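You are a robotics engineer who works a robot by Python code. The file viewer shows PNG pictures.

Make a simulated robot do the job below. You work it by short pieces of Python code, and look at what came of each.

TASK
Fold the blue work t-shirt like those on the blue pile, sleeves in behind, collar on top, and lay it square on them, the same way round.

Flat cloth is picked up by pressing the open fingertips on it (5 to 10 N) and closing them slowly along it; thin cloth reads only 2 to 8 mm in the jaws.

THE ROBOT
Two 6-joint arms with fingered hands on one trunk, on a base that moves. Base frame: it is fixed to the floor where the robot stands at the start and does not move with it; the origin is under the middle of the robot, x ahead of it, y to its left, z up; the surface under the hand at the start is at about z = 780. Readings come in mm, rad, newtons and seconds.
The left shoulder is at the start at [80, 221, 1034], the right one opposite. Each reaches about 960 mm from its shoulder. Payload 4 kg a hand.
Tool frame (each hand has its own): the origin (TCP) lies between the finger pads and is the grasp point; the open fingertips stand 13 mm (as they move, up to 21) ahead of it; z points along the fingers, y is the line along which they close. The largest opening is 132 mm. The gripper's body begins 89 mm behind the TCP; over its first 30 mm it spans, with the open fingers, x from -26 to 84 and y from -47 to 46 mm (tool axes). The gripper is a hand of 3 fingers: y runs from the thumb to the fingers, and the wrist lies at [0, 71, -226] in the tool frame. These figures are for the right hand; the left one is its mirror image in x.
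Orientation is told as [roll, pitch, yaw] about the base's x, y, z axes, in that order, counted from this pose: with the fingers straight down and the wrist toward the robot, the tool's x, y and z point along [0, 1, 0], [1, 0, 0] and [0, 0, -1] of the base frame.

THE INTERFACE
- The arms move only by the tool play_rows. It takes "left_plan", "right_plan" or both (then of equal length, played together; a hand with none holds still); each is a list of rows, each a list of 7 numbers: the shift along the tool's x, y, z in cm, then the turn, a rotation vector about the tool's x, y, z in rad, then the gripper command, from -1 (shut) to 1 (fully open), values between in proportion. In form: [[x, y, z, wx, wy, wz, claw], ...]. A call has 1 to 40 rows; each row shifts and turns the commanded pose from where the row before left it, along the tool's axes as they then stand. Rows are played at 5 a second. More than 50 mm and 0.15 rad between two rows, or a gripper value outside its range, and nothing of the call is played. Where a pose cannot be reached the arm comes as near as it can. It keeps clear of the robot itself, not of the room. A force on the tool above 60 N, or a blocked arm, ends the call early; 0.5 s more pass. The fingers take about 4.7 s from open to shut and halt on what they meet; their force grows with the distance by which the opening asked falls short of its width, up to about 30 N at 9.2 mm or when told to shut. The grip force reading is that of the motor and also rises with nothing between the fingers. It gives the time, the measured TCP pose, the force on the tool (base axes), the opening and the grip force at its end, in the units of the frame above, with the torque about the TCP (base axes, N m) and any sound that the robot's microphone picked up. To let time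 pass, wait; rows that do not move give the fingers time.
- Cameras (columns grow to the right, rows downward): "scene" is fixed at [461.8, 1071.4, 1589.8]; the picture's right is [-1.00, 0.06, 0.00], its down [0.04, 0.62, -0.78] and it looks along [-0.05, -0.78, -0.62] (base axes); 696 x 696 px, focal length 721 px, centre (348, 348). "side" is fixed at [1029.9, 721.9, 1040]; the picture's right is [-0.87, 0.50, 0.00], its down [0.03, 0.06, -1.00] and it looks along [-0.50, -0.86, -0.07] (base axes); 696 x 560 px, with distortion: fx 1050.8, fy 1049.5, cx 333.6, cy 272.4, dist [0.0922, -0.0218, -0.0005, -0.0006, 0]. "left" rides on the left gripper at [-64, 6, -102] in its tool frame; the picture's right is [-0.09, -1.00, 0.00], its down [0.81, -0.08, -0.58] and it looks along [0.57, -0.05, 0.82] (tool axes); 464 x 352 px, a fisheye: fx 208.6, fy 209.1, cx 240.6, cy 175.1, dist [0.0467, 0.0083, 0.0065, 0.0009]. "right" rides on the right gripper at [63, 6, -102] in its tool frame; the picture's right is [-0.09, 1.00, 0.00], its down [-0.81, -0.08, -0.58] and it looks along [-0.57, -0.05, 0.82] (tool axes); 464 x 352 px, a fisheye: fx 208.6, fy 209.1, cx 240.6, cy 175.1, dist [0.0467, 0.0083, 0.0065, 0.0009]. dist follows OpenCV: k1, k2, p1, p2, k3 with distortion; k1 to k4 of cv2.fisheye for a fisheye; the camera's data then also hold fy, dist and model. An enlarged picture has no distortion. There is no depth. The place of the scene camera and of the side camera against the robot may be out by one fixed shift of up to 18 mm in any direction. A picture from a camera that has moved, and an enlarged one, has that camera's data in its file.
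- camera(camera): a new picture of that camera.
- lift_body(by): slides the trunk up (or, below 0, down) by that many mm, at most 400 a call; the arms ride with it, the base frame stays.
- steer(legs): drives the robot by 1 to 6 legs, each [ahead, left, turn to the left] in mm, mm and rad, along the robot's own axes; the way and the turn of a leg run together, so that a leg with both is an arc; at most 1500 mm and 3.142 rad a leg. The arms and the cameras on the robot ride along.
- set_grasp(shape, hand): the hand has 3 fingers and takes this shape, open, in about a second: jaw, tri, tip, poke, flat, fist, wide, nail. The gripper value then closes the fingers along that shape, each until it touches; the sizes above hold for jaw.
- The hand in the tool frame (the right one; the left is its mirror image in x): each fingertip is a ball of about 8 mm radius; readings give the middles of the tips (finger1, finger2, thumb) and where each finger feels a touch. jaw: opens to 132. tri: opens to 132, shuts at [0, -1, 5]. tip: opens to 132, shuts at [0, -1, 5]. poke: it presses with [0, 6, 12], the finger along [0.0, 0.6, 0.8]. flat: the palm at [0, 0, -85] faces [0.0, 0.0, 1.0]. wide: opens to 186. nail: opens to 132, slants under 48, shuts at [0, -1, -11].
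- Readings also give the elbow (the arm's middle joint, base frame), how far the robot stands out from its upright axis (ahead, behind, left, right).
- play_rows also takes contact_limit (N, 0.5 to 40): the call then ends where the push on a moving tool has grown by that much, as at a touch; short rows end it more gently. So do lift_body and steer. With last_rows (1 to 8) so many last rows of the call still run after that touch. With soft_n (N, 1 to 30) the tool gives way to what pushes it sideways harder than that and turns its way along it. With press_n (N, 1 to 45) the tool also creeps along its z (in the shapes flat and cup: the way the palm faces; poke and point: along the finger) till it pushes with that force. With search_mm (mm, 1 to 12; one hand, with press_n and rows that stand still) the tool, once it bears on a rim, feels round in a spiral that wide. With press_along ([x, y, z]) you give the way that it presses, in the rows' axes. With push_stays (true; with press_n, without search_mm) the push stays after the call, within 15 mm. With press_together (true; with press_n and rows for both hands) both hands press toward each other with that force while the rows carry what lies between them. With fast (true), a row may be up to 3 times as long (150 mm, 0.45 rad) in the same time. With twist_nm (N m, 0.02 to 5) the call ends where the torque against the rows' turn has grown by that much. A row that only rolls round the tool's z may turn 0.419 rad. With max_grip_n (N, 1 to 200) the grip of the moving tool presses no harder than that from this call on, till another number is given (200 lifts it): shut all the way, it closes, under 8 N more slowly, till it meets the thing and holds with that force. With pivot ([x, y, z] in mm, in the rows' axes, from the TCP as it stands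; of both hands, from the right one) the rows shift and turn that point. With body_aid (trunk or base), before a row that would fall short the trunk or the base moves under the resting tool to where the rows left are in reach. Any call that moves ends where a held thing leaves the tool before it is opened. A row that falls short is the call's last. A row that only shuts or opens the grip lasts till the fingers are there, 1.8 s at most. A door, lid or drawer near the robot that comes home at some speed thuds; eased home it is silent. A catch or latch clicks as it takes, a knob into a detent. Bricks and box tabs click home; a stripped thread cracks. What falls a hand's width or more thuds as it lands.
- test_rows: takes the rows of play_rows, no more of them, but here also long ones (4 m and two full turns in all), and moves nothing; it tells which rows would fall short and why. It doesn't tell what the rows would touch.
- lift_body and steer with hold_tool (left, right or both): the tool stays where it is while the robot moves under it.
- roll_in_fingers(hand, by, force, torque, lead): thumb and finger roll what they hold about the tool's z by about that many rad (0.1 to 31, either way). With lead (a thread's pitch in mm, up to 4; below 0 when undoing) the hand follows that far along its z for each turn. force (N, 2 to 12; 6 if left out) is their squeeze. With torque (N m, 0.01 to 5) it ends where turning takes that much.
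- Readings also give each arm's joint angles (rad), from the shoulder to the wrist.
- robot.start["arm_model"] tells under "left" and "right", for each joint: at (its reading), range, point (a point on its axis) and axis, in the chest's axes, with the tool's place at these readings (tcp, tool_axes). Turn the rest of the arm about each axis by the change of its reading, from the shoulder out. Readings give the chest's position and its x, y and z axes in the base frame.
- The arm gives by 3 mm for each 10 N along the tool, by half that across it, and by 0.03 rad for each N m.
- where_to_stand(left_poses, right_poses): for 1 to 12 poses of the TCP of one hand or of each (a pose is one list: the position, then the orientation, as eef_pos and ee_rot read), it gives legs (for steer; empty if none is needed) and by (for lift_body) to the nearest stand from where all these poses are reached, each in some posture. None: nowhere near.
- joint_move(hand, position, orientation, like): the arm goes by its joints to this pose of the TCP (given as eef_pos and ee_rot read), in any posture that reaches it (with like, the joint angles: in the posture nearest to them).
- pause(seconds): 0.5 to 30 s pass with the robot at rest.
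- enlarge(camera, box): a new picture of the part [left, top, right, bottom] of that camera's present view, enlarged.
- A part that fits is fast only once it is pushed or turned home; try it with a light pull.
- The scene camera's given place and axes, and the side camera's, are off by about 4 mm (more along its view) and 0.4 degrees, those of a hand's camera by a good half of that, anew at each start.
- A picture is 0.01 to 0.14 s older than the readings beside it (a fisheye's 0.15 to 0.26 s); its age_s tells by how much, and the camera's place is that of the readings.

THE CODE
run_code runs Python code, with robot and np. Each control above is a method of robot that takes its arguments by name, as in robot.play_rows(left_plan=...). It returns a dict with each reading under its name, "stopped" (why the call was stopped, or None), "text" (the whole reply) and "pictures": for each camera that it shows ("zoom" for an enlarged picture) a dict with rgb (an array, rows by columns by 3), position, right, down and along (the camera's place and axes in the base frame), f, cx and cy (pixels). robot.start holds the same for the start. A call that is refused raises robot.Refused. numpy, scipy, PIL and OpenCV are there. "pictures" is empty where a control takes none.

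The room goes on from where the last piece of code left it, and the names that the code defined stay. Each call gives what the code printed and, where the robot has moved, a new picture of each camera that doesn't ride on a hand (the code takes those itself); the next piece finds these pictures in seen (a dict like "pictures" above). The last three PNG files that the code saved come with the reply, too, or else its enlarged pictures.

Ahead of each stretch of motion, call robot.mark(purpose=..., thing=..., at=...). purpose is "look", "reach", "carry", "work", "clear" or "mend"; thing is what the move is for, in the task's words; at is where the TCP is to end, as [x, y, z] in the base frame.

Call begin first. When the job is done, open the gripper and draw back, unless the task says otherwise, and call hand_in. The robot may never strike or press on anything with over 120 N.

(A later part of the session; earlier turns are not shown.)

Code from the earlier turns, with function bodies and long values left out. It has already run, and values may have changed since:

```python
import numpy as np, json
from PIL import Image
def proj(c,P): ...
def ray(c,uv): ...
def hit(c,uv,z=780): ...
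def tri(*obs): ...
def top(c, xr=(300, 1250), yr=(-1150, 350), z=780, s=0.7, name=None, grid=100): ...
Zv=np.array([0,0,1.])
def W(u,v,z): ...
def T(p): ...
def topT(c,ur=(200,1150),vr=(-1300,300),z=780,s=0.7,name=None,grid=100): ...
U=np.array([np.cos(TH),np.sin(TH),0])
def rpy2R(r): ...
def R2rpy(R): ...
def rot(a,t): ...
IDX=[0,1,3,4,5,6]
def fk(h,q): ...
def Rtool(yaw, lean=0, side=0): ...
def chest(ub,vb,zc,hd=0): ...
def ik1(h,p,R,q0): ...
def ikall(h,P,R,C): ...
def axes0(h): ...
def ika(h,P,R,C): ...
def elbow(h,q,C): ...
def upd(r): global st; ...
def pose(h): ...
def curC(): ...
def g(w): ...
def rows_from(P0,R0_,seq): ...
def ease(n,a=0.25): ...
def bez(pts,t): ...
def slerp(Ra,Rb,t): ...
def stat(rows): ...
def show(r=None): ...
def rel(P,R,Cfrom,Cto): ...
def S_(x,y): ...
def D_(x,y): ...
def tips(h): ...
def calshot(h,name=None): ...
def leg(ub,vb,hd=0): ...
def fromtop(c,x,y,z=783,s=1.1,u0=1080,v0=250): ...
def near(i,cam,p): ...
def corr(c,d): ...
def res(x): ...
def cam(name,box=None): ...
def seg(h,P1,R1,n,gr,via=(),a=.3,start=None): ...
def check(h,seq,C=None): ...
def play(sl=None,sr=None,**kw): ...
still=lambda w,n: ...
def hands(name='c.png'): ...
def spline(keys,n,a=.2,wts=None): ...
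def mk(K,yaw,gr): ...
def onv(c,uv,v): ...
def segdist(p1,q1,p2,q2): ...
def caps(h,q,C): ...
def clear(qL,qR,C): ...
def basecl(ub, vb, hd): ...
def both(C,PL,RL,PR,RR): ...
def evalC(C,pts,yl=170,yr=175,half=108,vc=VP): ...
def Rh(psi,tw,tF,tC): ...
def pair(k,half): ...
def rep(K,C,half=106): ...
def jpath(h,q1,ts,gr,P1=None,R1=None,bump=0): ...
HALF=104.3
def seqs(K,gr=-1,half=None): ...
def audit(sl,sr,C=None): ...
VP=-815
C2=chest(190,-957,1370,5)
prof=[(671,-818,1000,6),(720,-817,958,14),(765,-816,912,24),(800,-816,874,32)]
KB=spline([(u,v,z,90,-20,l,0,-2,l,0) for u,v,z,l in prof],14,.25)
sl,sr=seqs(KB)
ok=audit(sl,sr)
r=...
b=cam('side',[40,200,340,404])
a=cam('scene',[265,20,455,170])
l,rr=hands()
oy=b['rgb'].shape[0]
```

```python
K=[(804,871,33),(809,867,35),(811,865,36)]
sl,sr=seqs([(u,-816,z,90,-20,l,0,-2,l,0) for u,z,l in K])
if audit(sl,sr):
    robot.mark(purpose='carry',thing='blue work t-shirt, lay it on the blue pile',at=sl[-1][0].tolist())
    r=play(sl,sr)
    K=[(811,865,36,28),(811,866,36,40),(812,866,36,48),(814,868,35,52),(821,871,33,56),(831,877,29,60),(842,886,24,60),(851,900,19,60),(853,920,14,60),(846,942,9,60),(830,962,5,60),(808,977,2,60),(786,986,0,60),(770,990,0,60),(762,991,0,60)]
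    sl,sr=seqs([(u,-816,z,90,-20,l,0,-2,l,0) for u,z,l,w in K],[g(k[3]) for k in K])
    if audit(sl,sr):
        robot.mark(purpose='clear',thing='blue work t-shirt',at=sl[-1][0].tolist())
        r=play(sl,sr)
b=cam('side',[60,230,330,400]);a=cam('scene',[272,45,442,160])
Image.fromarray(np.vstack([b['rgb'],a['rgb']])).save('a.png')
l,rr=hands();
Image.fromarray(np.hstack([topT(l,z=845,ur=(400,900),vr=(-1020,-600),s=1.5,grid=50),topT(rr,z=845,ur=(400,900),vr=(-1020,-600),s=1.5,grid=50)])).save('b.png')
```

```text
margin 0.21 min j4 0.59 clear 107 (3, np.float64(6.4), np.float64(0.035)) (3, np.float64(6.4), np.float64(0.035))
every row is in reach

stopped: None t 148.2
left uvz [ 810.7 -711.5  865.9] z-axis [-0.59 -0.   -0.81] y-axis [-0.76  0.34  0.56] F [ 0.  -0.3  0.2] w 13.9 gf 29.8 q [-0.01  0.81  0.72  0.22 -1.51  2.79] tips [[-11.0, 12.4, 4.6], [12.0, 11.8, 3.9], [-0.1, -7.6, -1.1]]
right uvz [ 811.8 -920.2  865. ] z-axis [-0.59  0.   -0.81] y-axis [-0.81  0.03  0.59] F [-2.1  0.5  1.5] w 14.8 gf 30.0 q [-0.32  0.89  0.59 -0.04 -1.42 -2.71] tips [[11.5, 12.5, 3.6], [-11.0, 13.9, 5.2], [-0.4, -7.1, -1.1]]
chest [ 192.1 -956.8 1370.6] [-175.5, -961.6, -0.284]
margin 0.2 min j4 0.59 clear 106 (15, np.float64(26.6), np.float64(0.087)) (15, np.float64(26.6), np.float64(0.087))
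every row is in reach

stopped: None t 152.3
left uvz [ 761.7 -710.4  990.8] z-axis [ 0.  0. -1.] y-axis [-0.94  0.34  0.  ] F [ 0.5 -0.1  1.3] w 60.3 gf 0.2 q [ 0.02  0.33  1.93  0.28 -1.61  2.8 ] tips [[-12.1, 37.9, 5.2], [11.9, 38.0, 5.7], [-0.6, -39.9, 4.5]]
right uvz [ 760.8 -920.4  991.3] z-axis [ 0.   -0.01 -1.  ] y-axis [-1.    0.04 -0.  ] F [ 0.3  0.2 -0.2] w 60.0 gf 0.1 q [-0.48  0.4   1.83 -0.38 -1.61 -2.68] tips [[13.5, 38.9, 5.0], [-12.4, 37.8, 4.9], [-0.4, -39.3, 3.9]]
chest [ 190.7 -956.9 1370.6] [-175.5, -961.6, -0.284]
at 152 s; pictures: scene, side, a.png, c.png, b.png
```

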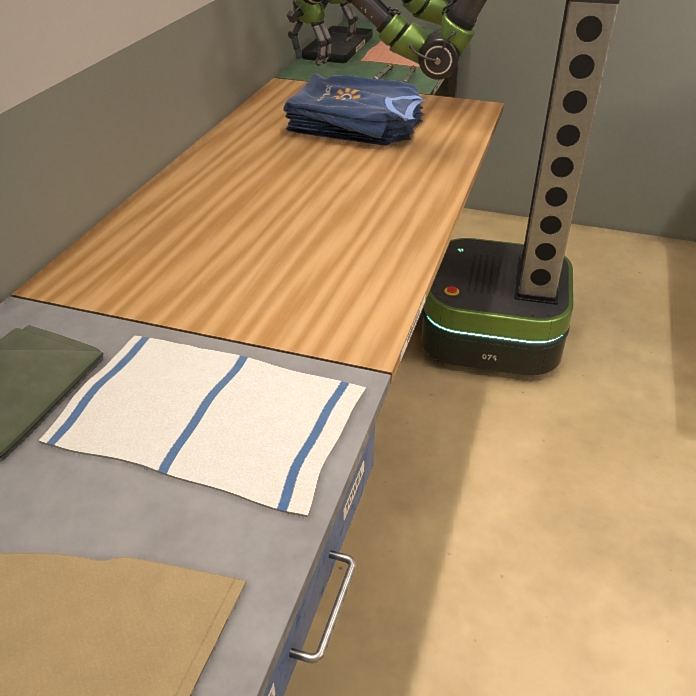

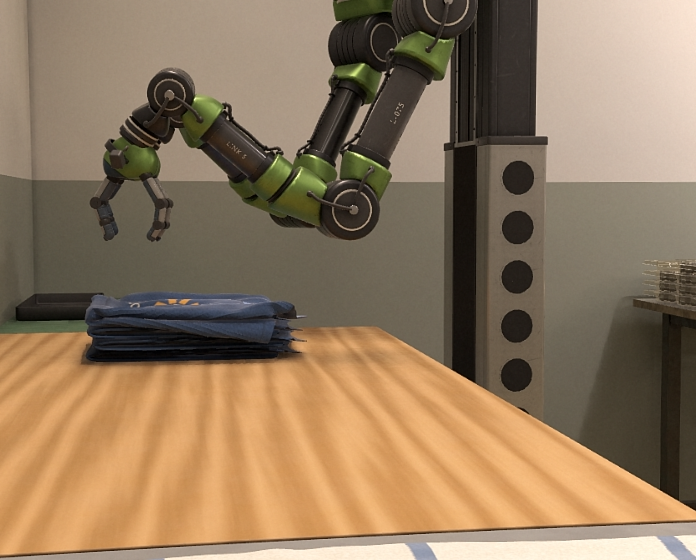

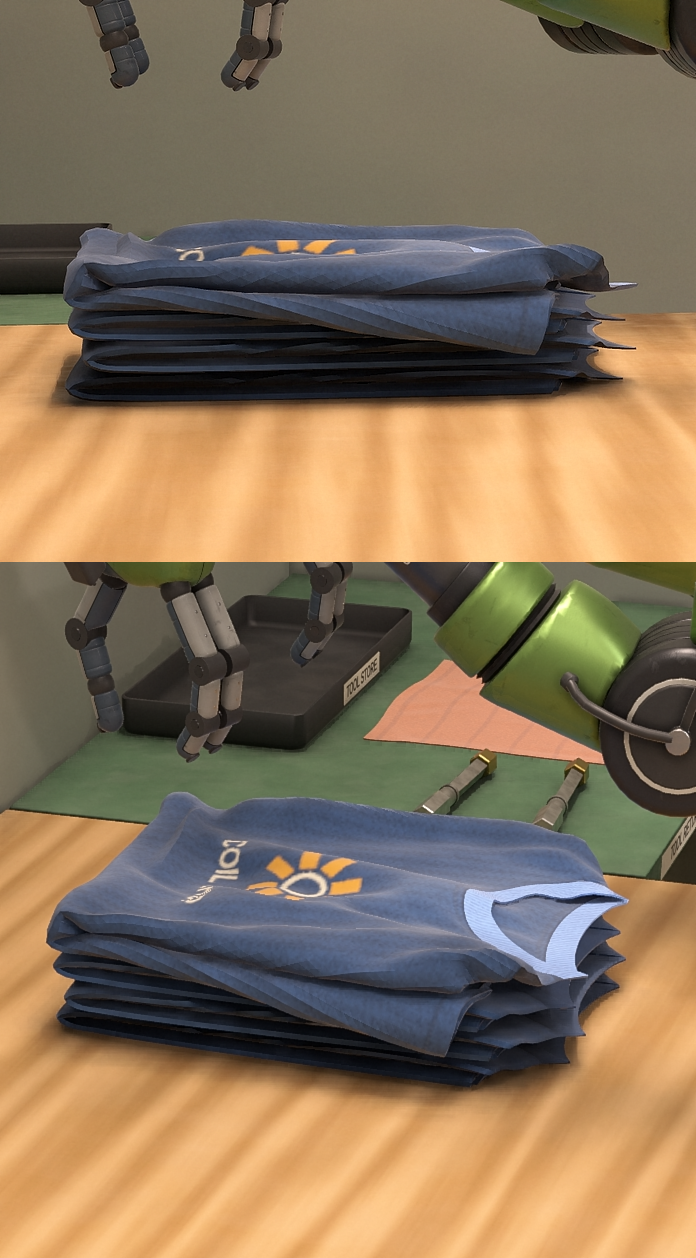

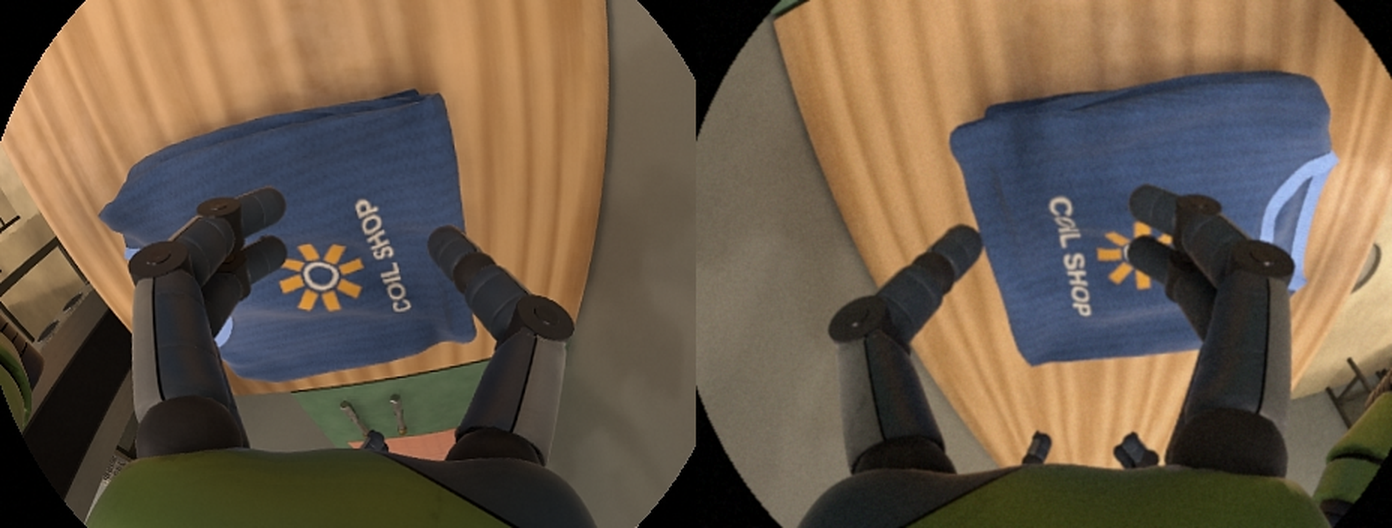

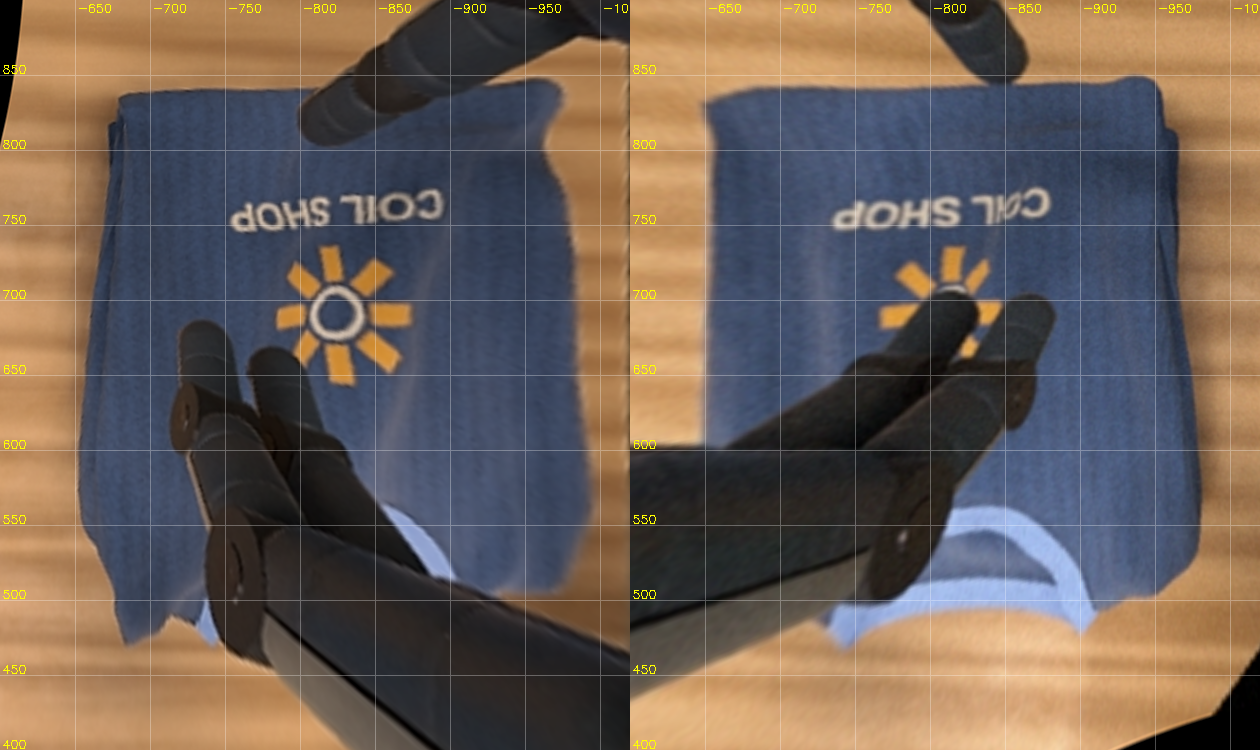

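```python
def gam(im,p=.7): return (255*(im/255.)**p).astype(np.uint8)
zl=cam('left',[55,45,310,190]);zr=cam('right',[170,30,440,180])
Image.fromarray(gam(np.vstack([zl['rgb'],zr['rgb']]))).resize((1044,int(1.5*(zl['rgb'].shape[0]+zr['rgb'].shape[0]))),Image.LANCZOS).save('a.png')
z1_=cam('side',[200,275,320,372]);z2_=cam('scene',[335,60,435,150])
im=np.zeros((696,1392,3),np.uint8);im[:z1_['rgb'].shape[0],:696]=z1_['rgb'];im[:,696:]=z2_['rgb'];Image.fromarray(gam(im)).save('b.png')
Image.fromarray(gam(np.hstack([topT(l,z=820,ur=(430,870),vr=(-800,-600),s=2,grid=25),topT(l,z=860,ur=(430,870),vr=(-800,-600),s=2,grid=25),topT(rr,z=860,ur=(430,870),vr=(-1030,-850),s=2,grid=25),topT(rr,z=820,ur=(430,870),vr=(-1030,-850),s=2,grid=25)]))).save('c.png')
print(T(l['position']),T(rr['position']))
```

```text
[ 780.44 -647.34 1099.53] [ 750.97 -984.99 1098.03]
at 152 s; pictures: a.png, b.png, c.png
```

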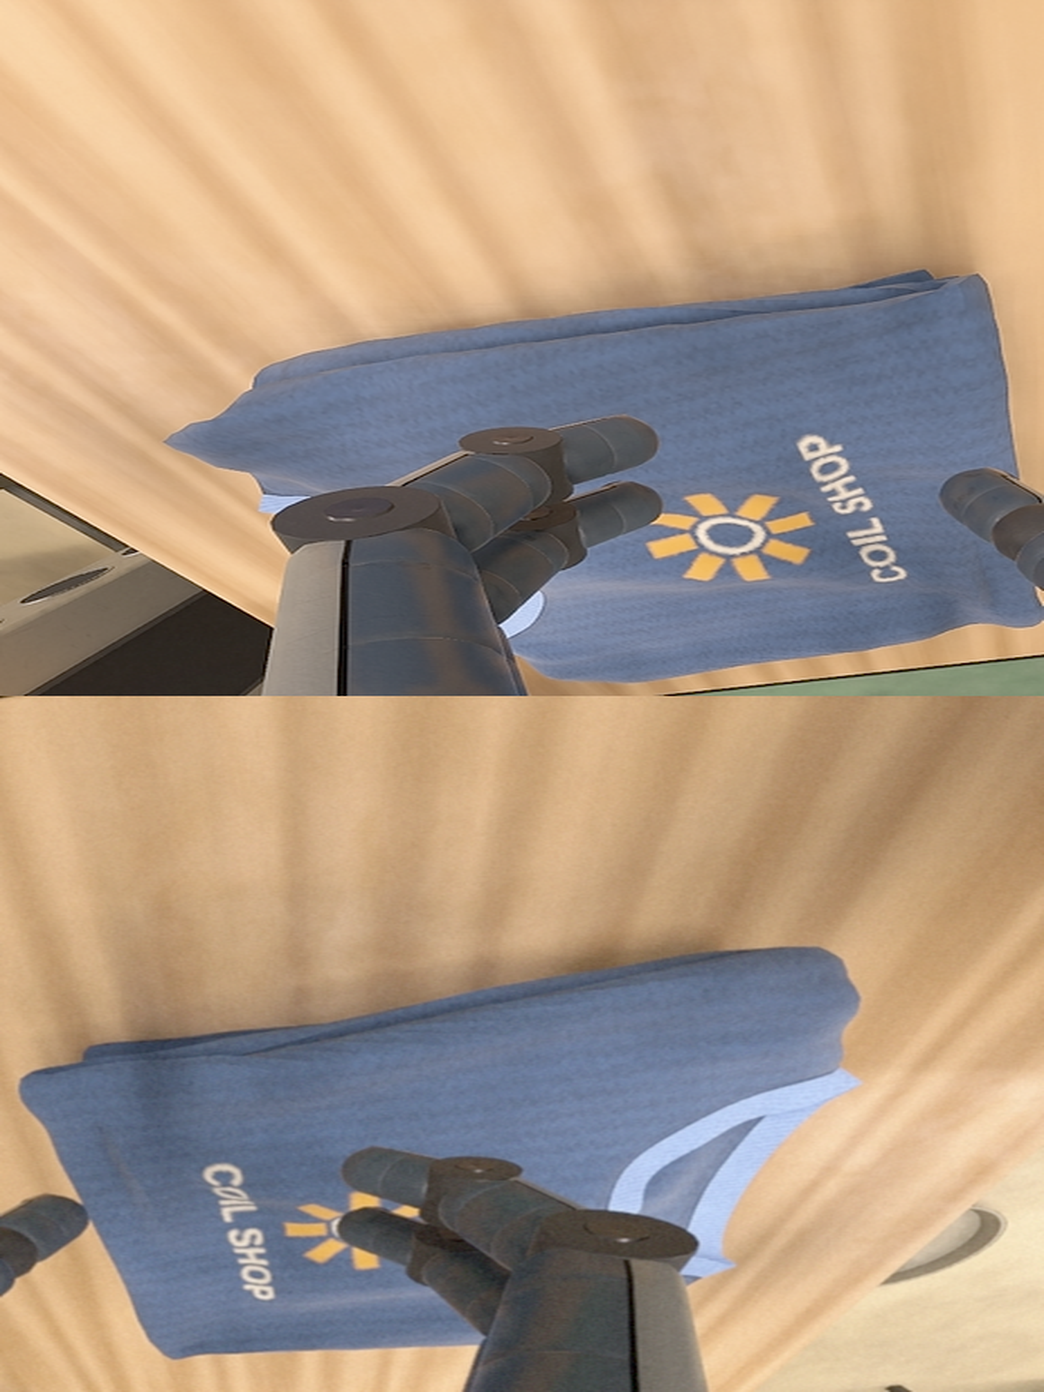

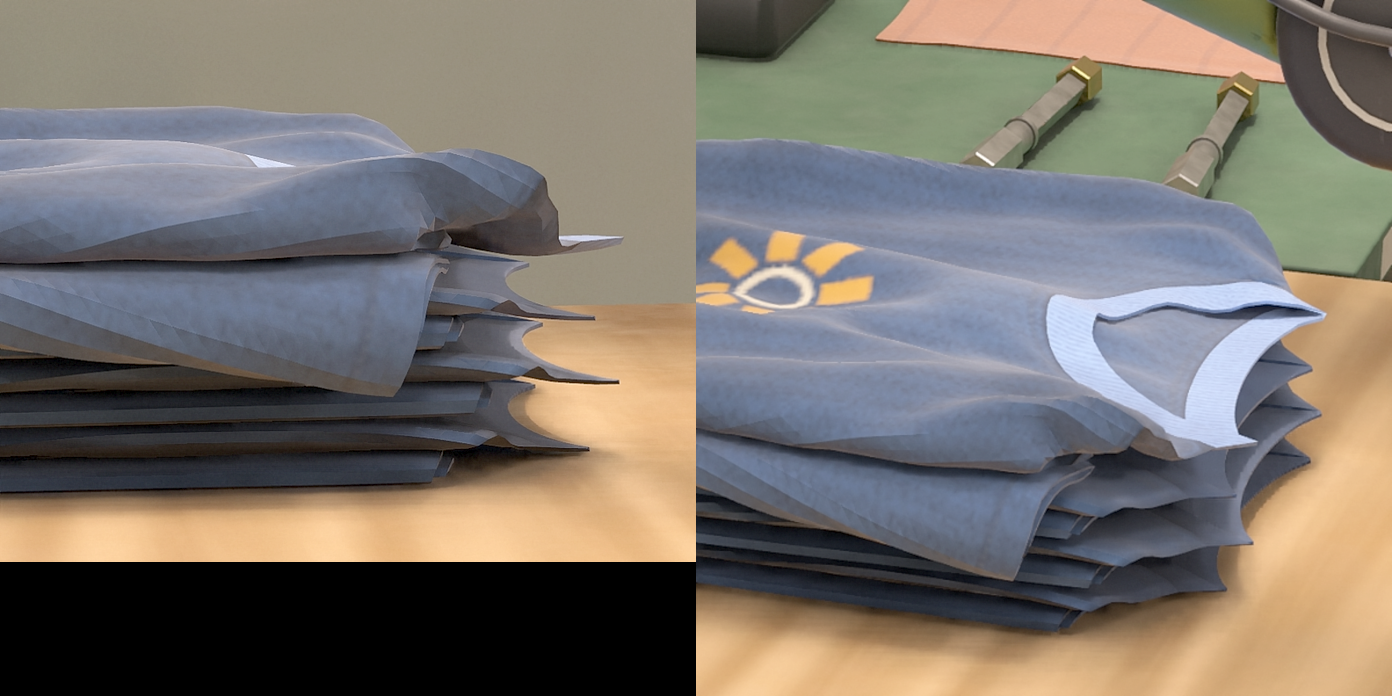

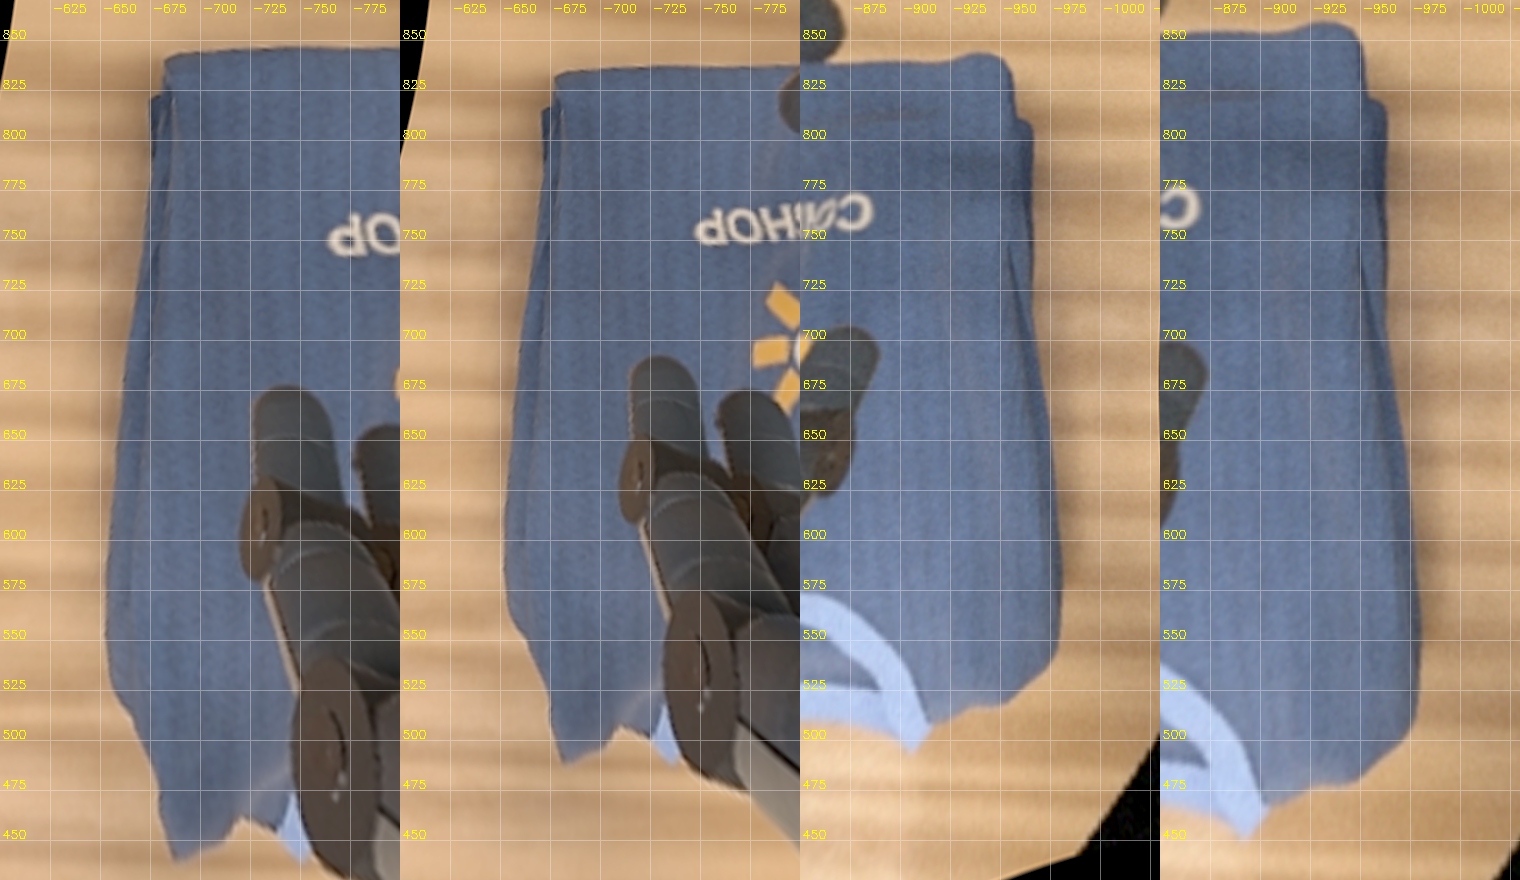

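```python
def tuckR(h,skew,tilt):
    # fingers (tool +y) on the outer side, hand's top leaning outward; skew>0 points the fingers a bit away from the robot
    s=1 if h=='left' else -1
    return rot(Zv,np.radians(s*skew))@rot(-U,np.radians(s*tilt))@Rtool(s*90)
def tipP(R,u,v,z,w): return W(u,v,z)-R@np.array([0,w/2+8,5.])
Cn=curC()
for h,vs in(('left',(-630,-730)),('right',(-1000,-900))):
  for skew in (0,15,30):
    for tilt in (40,55):
      R=tuckR(h,skew,tilt);o=[ika(h,tipP(R,567,v,848,90),R,Cn)[0] for v in vs]
      print(h,skew,tilt,T(R[:,2]),[(q[IDX],round(float(m),2)) for q,m in o],elbow(h,o[0][0],Cn).round())
z1_=cam('side',[200,275,320,372]);z2_=cam('scene',[335,60,435,150])
for n,pa,pb in [('lip corner',(1013-696,579),(392,396)),('hem at groove',(1089-696,464),(447,262)),('T roll low',(1040-696,472),(415,250)),('pile hem',(1070-696,541),(443,346))]:
    p,e=tri((z2_,pa),(z1_,pb));print(n,T(p).round(),round(e[0],1))
```

```text
left 0 40 [ 0.   -0.64 -0.77] [(array([ 0.61,  0.08,  1.65,  1.47, -2.27,  1.62]), -0.27), (array([ 0.39, -0.07,  1.81,  1.46, -2.06,  1.67]), -0.05)] [ 302. -688.  999.]
left 0 55 [ 0.   -0.82 -0.57] [(array([ 0.68,  0.15,  1.42,  1.69, -2.32,  1.65]), -0.32), (array([ 0.48, -0.02,  1.62,  1.69, -2.13,  1.66]), -0.12)] [ 319. -666. 1005.]
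left 15 40 [ 0.17 -0.62 -0.77] [(array([ 0.67, -0.02,  1.75,  1.46, -2.08,  1.66]), -0.07), (array([ 0.44, -0.17,  1.91,  1.44, -1.85,  1.69]), 0.16)] [ 274. -709.  995.]
left 15 55 [ 0.21 -0.79 -0.57] [(array([ 0.75,  0.04,  1.55,  1.69, -2.14,  1.65]), -0.13), (array([ 0.55, -0.14,  1.74,  1.68, -1.93,  1.63]), 0.07)] [ 285. -692.  997.]
left 30 40 [ 0.32 -0.56 -0.77] [(array([ 0.71, -0.12,  1.86,  1.44, -1.86,  1.69]), 0.14), (array([ 0.46, -0.29,  2.01,  1.4 , -1.61,  1.71]), 0.4)] [ 246. -735.  994.]
left 30 55 [ 0.41 -0.71 -0.57] [(array([ 0.82, -0.09,  1.69,  1.68, -1.94,  1.64]), 0.07), (array([ 0.59, -0.28,  1.86,  1.66, -1.72,  1.6 ]), 0.29)] [ 254. -726.  994.]
right 0 40 [-0.    0.64 -0.77] [(array([ 0.05, -0.27,  1.99,  1.4 , -1.57,  1.72]), 0.44), (array([-0.29, -0.21,  1.95,  1.33, -1.24,  1.8 ]), 0.62)] [  223. -1172.   999.]
right 0 55 [-0.    0.82 -0.57] [(array([ 0.18, -0.26,  1.85,  1.66, -1.67,  1.59]), 0.34), (array([-0.17, -0.24,  1.83,  1.66, -1.32,  1.56]), 0.69)] [  226. -1164.   999.]
right 15 40 [ 0.17  0.62 -0.77] [(array([ 0.02, -0.38,  2.08,  1.35, -1.28,  1.75]), 0.49), (array([-0.36, -0.31,  2.03,  1.24, -0.92,  1.89]), 0.54)] [  182. -1177.  1009.]
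right 15 55 [ 0.21  0.79 -0.57] [(array([ 0.18, -0.4 ,  1.95,  1.67, -1.41,  1.53]), 0.6), (array([-0.25, -0.37,  1.93,  1.69, -0.99,  1.5 ]), 0.64)] [  176. -1160.  1011.]
right 30 40 [ 0.32  0.56 -0.77] [(array([-0.07, -0.49,  2.14,  1.29, -0.93,  1.81]), 0.42), (array([-0.5 , -0.39,  2.08,  1.02, -0.55,  2.11]), 0.49)] [  146. -1192.  1022.]
right 30 55 [ 0.41  0.71 -0.57] [(array([ 0.09, -0.53,  2.03,  1.71, -1.07,  1.44]), 0.54), (array([-0.41, -0.46,  1.99,  1.81, -0.57,  1.34]), 0.57)] [  129. -1169.  1029.]
lip corner [ 543. -658.  810.] 0.0
hem at groove [ 524. -696.  843.] 0.4
T roll low [ 536. -666.  850.] 0.1
pile hem [ 526. -677.  820.] 0.9
at 152 s; pictures: 197_zoom.png, 198_zoom.png
```

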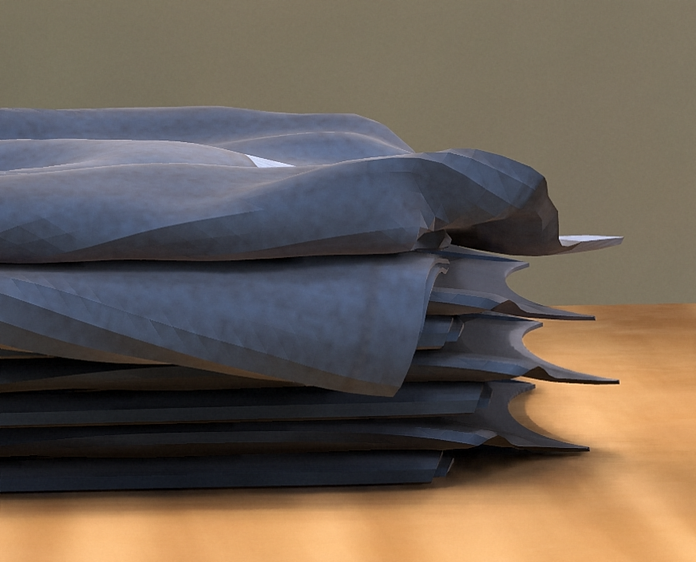

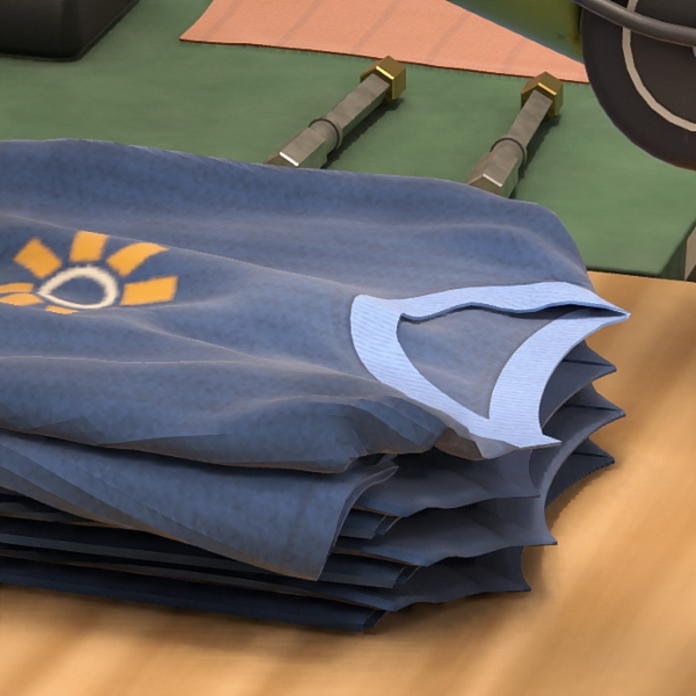

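```python
WT=90
RtL=tuckR('left',28,45);UT=566
P1=tipP(RtL,UT,-622,846,WT)
sl=seg('left',P1,RtL,16,g(WT),via=[tipP(RtL,680,-610,935,WT),tipP(RtL,UT,-590,870,WT)],a=.2)
sl+=[(tipP(RtL,UT,v,z,WT),RtL,g(WT)) for v,z in [(-632,843),(-642,842),(-652,843),(-661,846),(-670,850),(-678,852),(-685,853),(-689,853)]]
hold=lambda h,n:[(*pose(h),0)]*n
O=[both(curC(),*a_[:2],*pose('right')) for a_ in sl];print(min(o[2] for o in O),min(o[3] for o in O),stat(rows_from(*pose('left'),sl)))
print('lowest tips on the way',[T(P+R@np.array([0,53,5])).round().tolist() for P,R,_ in sl[4:16:2]],[T(P+R@np.array([0,-53,5])).round().tolist() for P,R,_ in sl[8::4]])
tx=robot.test_rows(left_plan=rows_from(*pose('left'),sl))['text'];print(tx)
if 'short' not in tx:
    robot.mark(purpose='mend',thing='blue work t-shirt, tuck in the left side flaps',at=sl[-1][0].tolist())
    r=play(sl,None)
def look2(name='a.png',sb=[170,240,350,385],cb=[315,50,445,165]):
    z1_=cam('side',sb);z2_=cam('scene',cb)
    im=np.zeros((696,1392,3),np.uint8);im[:z1_['rgb'].shape[0],:696]=z1_['rgb'];im[:,696:]=z2_['rgb'];Image.fromarray(gam(im,.8)).save(name);return z1_,z2_
look2();l,rr=hands();
```

```text
0.07262061996311853 110.25633490961718 (24, np.float64(23.0), np.float64(0.083))
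lowest tips on the way [[658.0, -640.0, 954.0], [626.0, -620.0, 930.0], [597.0, -609.0, 905.0], [575.0, -606.0, 880.0], [565.0, -612.0, 858.0], [565.0, -621.0, 847.0]] [[667.0, -673.0, 951.0], [610.0, -680.0, 927.0], [601.0, -698.0, 918.0], [601.0, -736.0, 925.0]]
every row is in reach
left fingertips at the last pose, as now bent (base frame): [[292.0, -857.0, 862.0], [268.0, -859.0, 862.0], [286.0, -912.0, 918.0]]
stopped: None t 157.7
left uvz [ 582.3 -719.2  892.9] z-axis [ 0.33 -0.62 -0.71] y-axis [-0.33  0.63 -0.71] F [-2.3  1.7  3. ] w 89.6 gf 0.1 q [ 0.62 -0.2   1.91  1.51 -1.79  1.69] tips [[-11.8, 53.1, 4.8], [11.9, 51.5, 6.4], [-0.1, -53.8, 4.4]]
right uvz [ 760.9 -919.8  991.4] z-axis [ 0.   -0.01 -1.  ] y-axis [-1.    0.04 -0.  ] F [0.3 0.4 0.1] w 60.0 gf 0.0 q [-0.48  0.4   1.82 -0.38 -1.61 -2.68] tips [[13.5, 38.9, 5.0], [-12.4, 37.8, 4.9], [-0.4, -39.3, 3.9]]
chest [ 189.5 -956.6 1370.6] [-175.5, -961.6, -0.284]
at 158 s; pictures: scene, side, a.png, c.png
```

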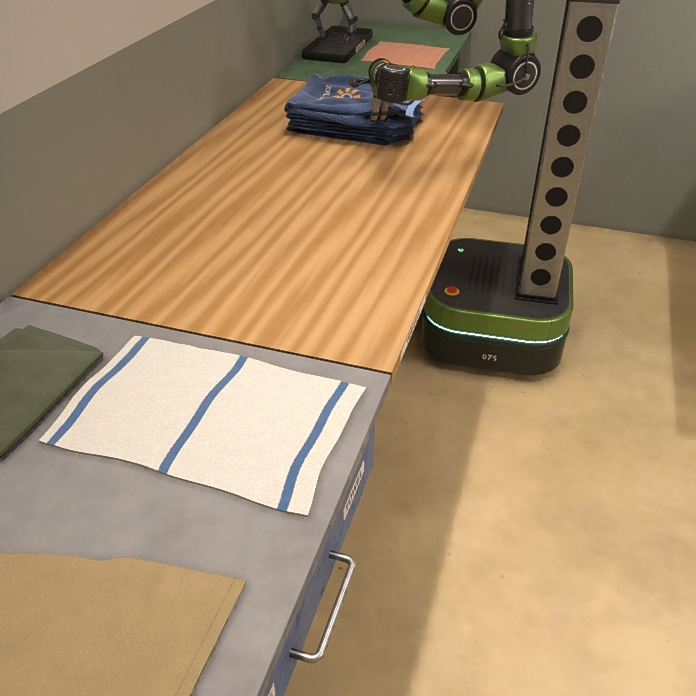

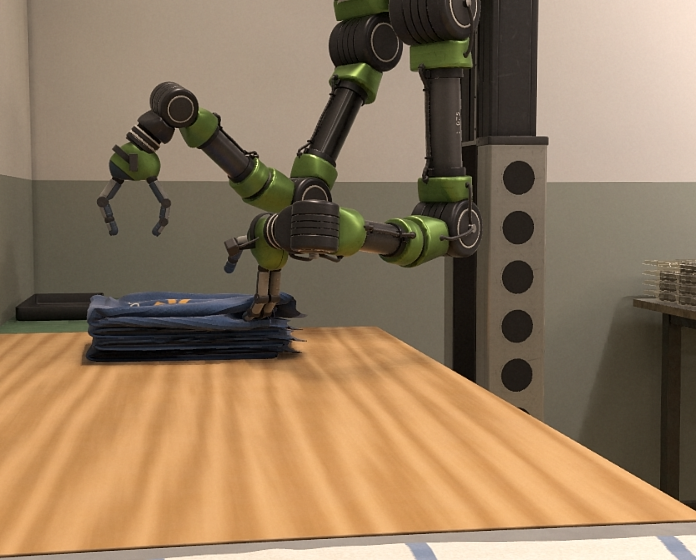

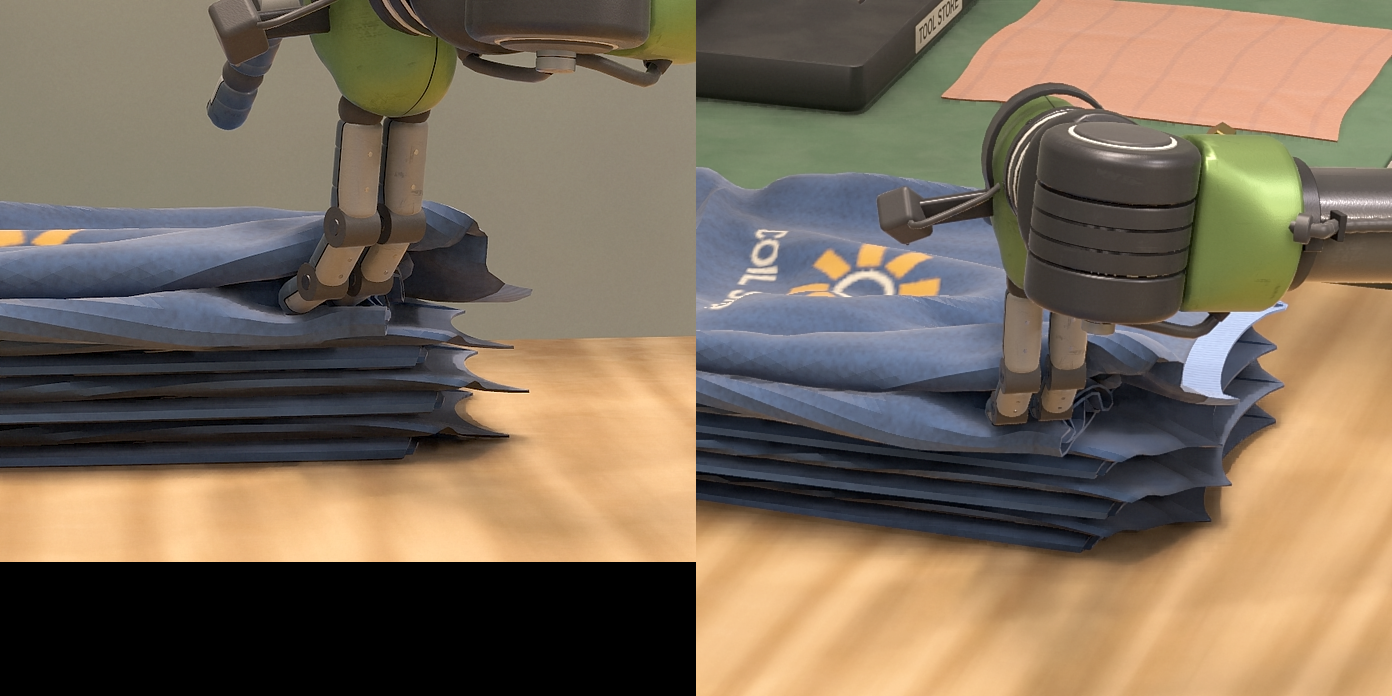

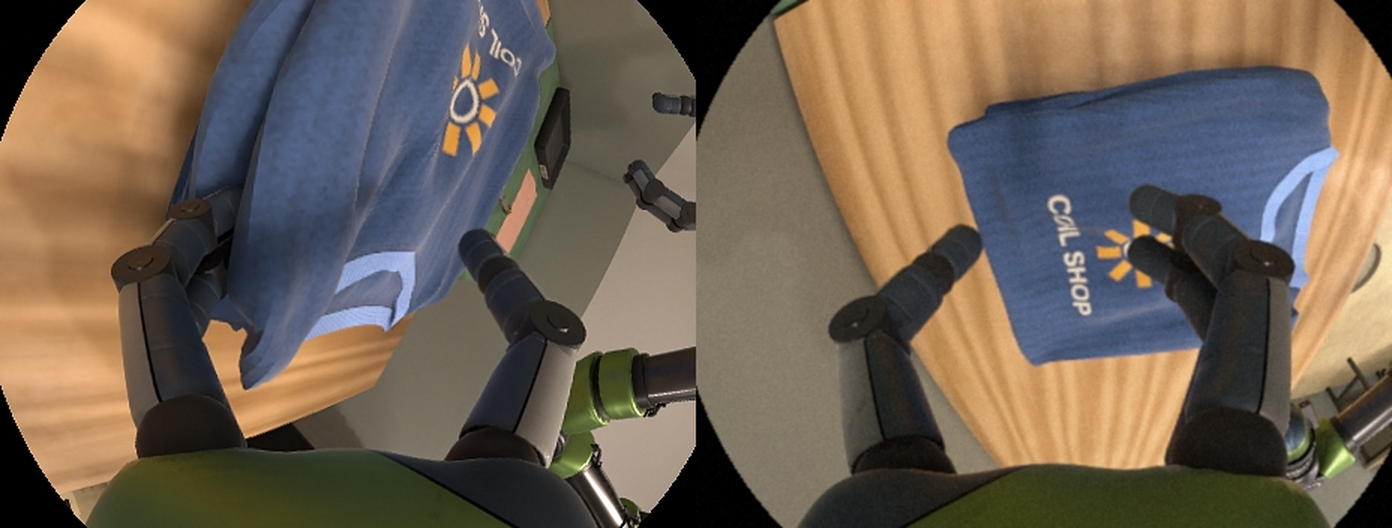

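```python
z1_,z2_=look2('a.png',[205,265,325,362],[345,75,435,155])
zl=cam('left',[95,20,300,270]);Image.fromarray(gam(zl['rgb'])).save('b.png')
Image.fromarray(gam(np.hstack([topT(l,z=840,ur=(430,870),vr=(-800,-600),s=2,grid=25),topT(z2_,z=840,ur=(430,870),vr=(-800,-600),s=2,grid=25),topT(rr,z=860,ur=(430,870),vr=(-1030,-780),s=2,grid=25)]))).save('c.png')
print(T(l['position']),[T(t).round() for t in tips('left')])
```

```text
[ 603.98 -618.71  966.59] [array([ 577., -683.,  852.]), array([ 557., -696.,  852.]), array([ 602., -756.,  928.])]
at 158 s; pictures: a.png, b.png, c.png
```

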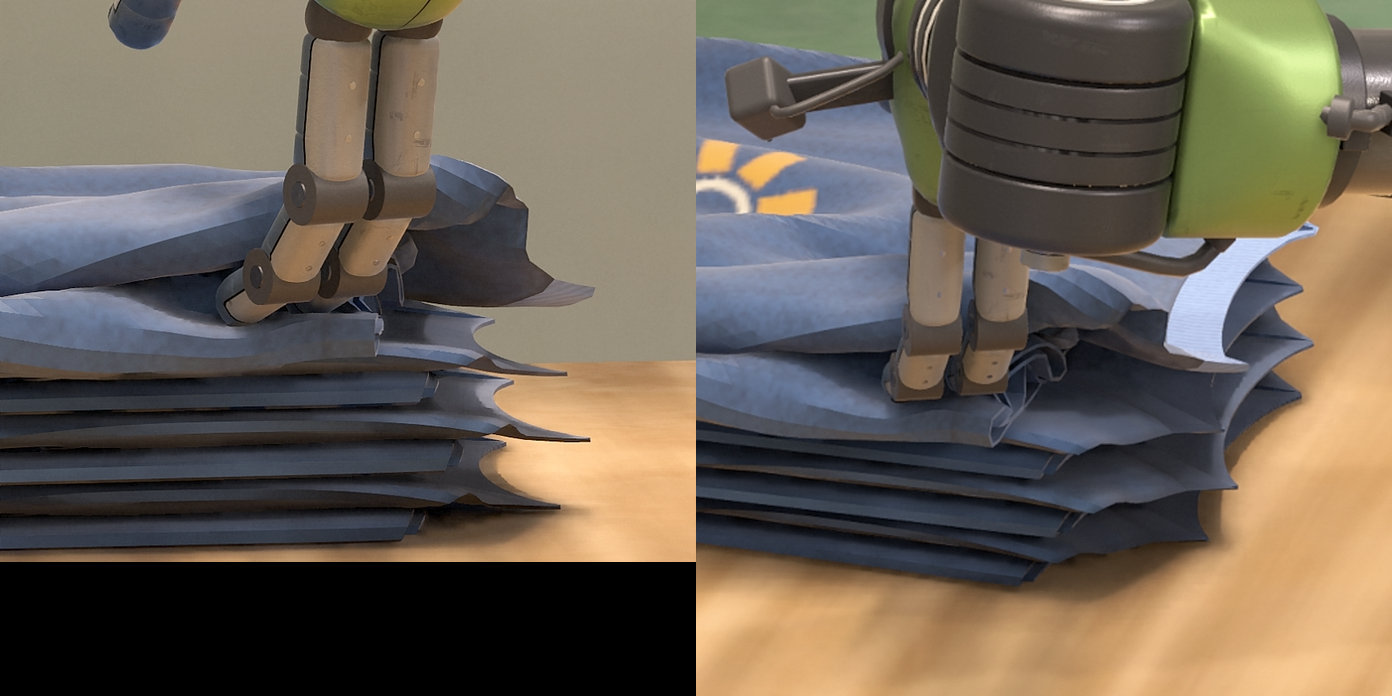

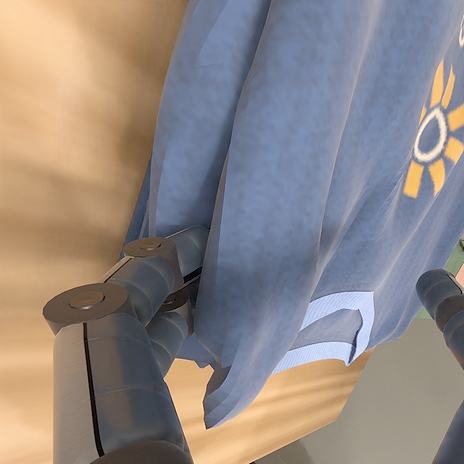

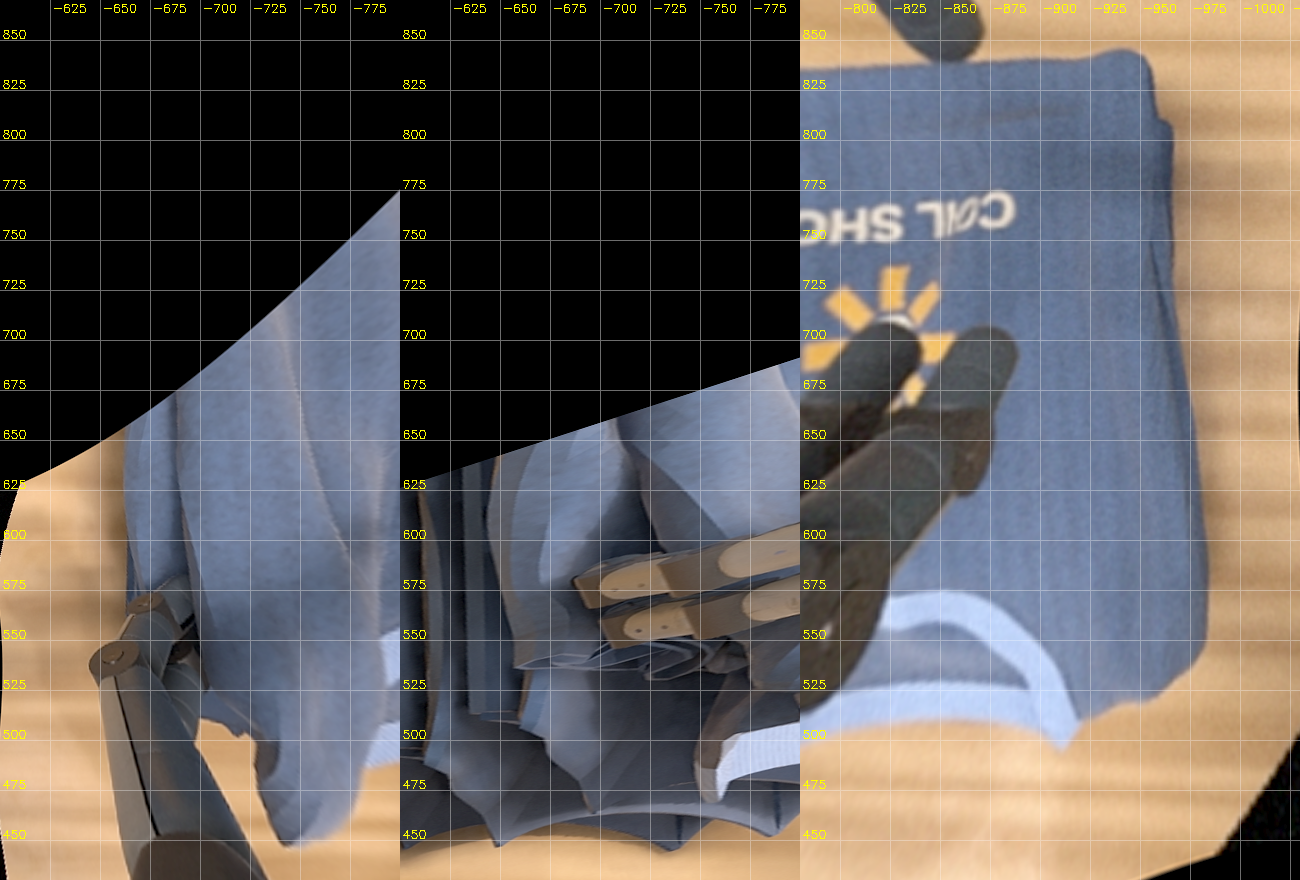

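```python
sl=[(tipP(RtL,UT,v,z,WT),RtL,g(WT)) for v,z in [(-693,853),(-697,853),(-699,853)]]
r=play(sl,None)
sl=[(tipP(RtL,u,v,z,WT),RtL,g(WT)) for u,v,z in [(UT,-699,856),(UT-1,-697,860),(UT-4,-691,863),(UT-9,-682,865),(UT-15,-670,867),(UT-22,-655,870)]]
sl+=seg('left',tipP(RtL,530,-600,915,WT),RtL,7,g(WT),start=sl[-1][:2],a=.3)
RtR=tuckR('right',12,45);PRt=tipP(RtR,UT,-1025,860,WT);Cn=curC()
qRt=ika('right',PRt,RtR,Cn)[0][0];print(qRt)
sr,qr=jpath('right',qRt,ease(40,.07),g(WT),PRt,RtR,bump=40)
sl+=[sl[-1]]*(40-len(sl))
for i in range(0,40,4):
    P,R,_=sr[i];print(i,T(P).round(),min(round((P+R@np.array(x))[2]) for x in ([0,60,13],[0,-60,13],[84,0,-95],[0,80,-55],[0,-80,-55])),round(both(Cn,*sl[i][:2],P,R)[3]))
ok=audit(sl,sr)
```

```text
stopped: None t 158.8
left uvz [ 581.5 -727.9  894.2] z-axis [ 0.33 -0.63 -0.71] y-axis [-0.33  0.63 -0.71] F [-2.2  1.5  2.7] w 89.6 gf 0.1 q [ 0.6  -0.22  1.93  1.51 -1.77  1.69] tips [[-11.8, 53.1, 4.8], [12.2, 53.3, 4.9], [-0.1, -53.8, 4.4]]
right uvz [ 760.9 -920.   991.4] z-axis [ 0.   -0.01 -1.  ] y-axis [-1.    0.04 -0.  ] F [0.4 0.6 0. ] w 60.0 gf 0.1 q [-0.48  0.4   1.82 -0.38 -1.61 -2.68] tips [[13.5, 38.9, 5.0], [-12.4, 37.8, 4.9], [-0.4, -39.3, 3.9]]
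chest [ 189.5 -956.8 1370.6] [-175.5, -961.6, -0.284]
[ 0.19 -0.37  0.    2.06  1.47 -1.48  1.7 ]
0 [ 760. -919.  990.] 977 216
4 [ 744. -891.  978.] 956 210
8 [ 735. -869.  985.] 947 220
12 [ 739. -865. 1002.] 949 247
16 [ 749. -883. 1014.] 953 269
20 [ 756. -918. 1008.] 948 299
24 [ 747. -958.  982.] 940 325
28 [ 716. -989.  944.] 927 330
32 [  664. -1002.   910.] 884 328
36 [ 599. -997.  898.] 850 315
margin -0.04 min j4 1.82 clear 207 (40, np.float64(16.8), np.float64(0.004)) (40, np.float64(16.7), np.float64(0.149))
left hand would fall short: row 11, 12 (row 11: joint 5 at its end (1 is at the shoulder); short by 6.0 mm and 0.0 rad; the last pose is in reach with the trunk moved by -100.0 mm; with body_aid the robot looks for a place from which the rows are in reach)
at 159 s; pictures: scene, side
```

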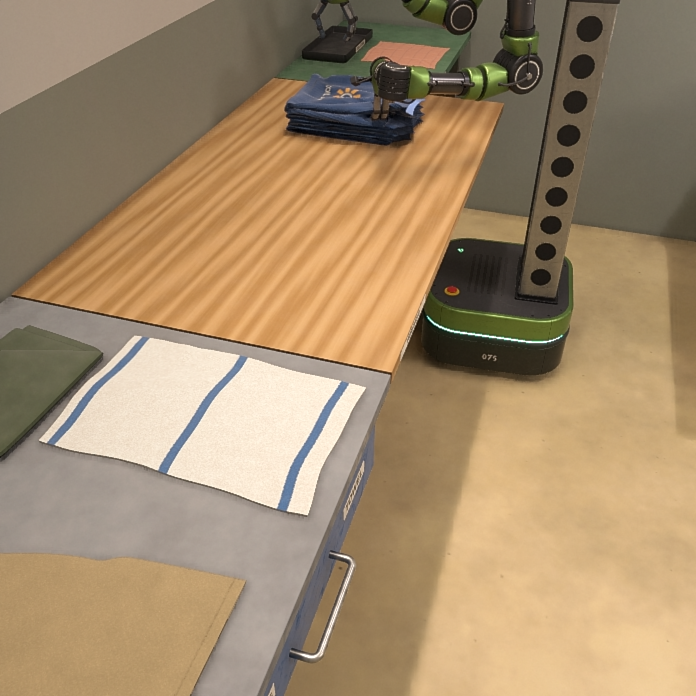

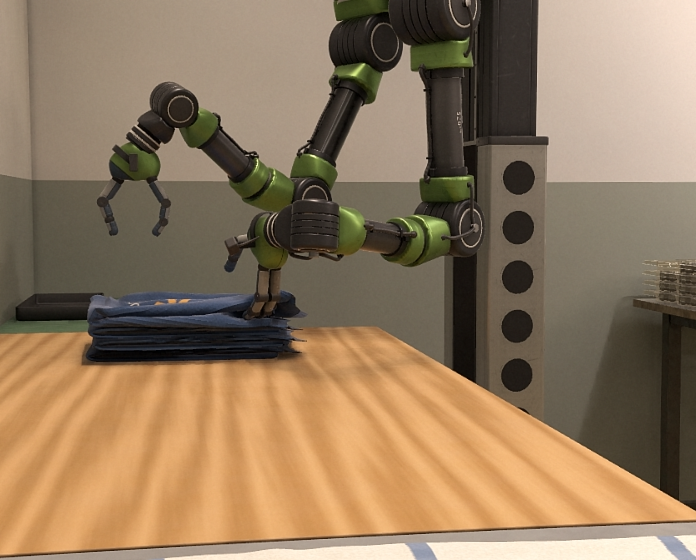

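```python
sl=[(tipP(RtL,u,v,z,WT),RtL,g(WT)) for u,v,z in [(UT,-699,856),(UT-1,-697,860),(UT-4,-691,863),(UT-9,-682,865),(UT-15,-670,867),(UT-21,-656,871)]]
Re=tuckR('left',45,30)
sl+=seg('left',tipP(Re,535,-625,925,WT),Re,8,g(WT),start=sl[-1][:2],via=[tipP(RtL,535,-630,885,WT)],a=.3)
sr,qr=jpath('right',qRt,ease(40,.07),g(WT),PRt,RtR,bump=50)
sl+=[sl[-1]]*(40-len(sl))
if audit(sl,sr):
    robot.mark(purpose='mend',thing='blue work t-shirt, tuck in the right side flaps',at=PRt.tolist())
    r=play(sl,sr)
look2('a.png',[170,250,340,387],[315,55,445,160]);l,rr=hands('b.png')
Image.fromarray(gam(np.hstack([topT(l,z=842,ur=(430,870),vr=(-800,-600),s=2,grid=25),topT(rr,z=842,ur=(430,870),vr=(-1030,-830),s=2,grid=25)]))).save('c.png')
print(T(l['position']),T(rr['position']))
```

```text
margin 0.09 min j4 1.82 clear 207 (40, np.float64(15.7), np.float64(0.07)) (40, np.float64(16.8), np.float64(0.149))
every row is in reach

stopped: None t 167.4
left uvz [ 565.1 -656.4  955.4] z-axis [ 0.36 -0.35 -0.86] y-axis [-0.61  0.61 -0.5 ] F [-1.1  0.1  1.5] w 90.2 gf 0.0 q [ 0.72 -0.23  2.26  1.27 -1.73  2.  ] tips [[-11.8, 53.1, 4.8], [12.1, 53.1, 6.1], [-0.1, -53.8, 4.4]]
right uvz [ 573.1 -991.1  900.2] z-axis [ 0.15  0.69 -0.71] y-axis [-0.15 -0.69 -0.71] F [-0.9  1.   0.1] w 88.7 gf 0.0 q [ 0.18 -0.37  2.06  1.47 -1.47  1.7 ] tips [[12.6, 51.8, 5.2], [-12.5, 52.3, 5.2], [0.1, -53.9, 4.5]]
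chest [ 188.2 -957.6 1370.6] [-175.5, -961.6, -0.284]
[ 570.68 -569.03 1046.81] [  620.59 -1082.38   971.05]
at 167 s; pictures: scene, side, a.png, b.png, c.png
```

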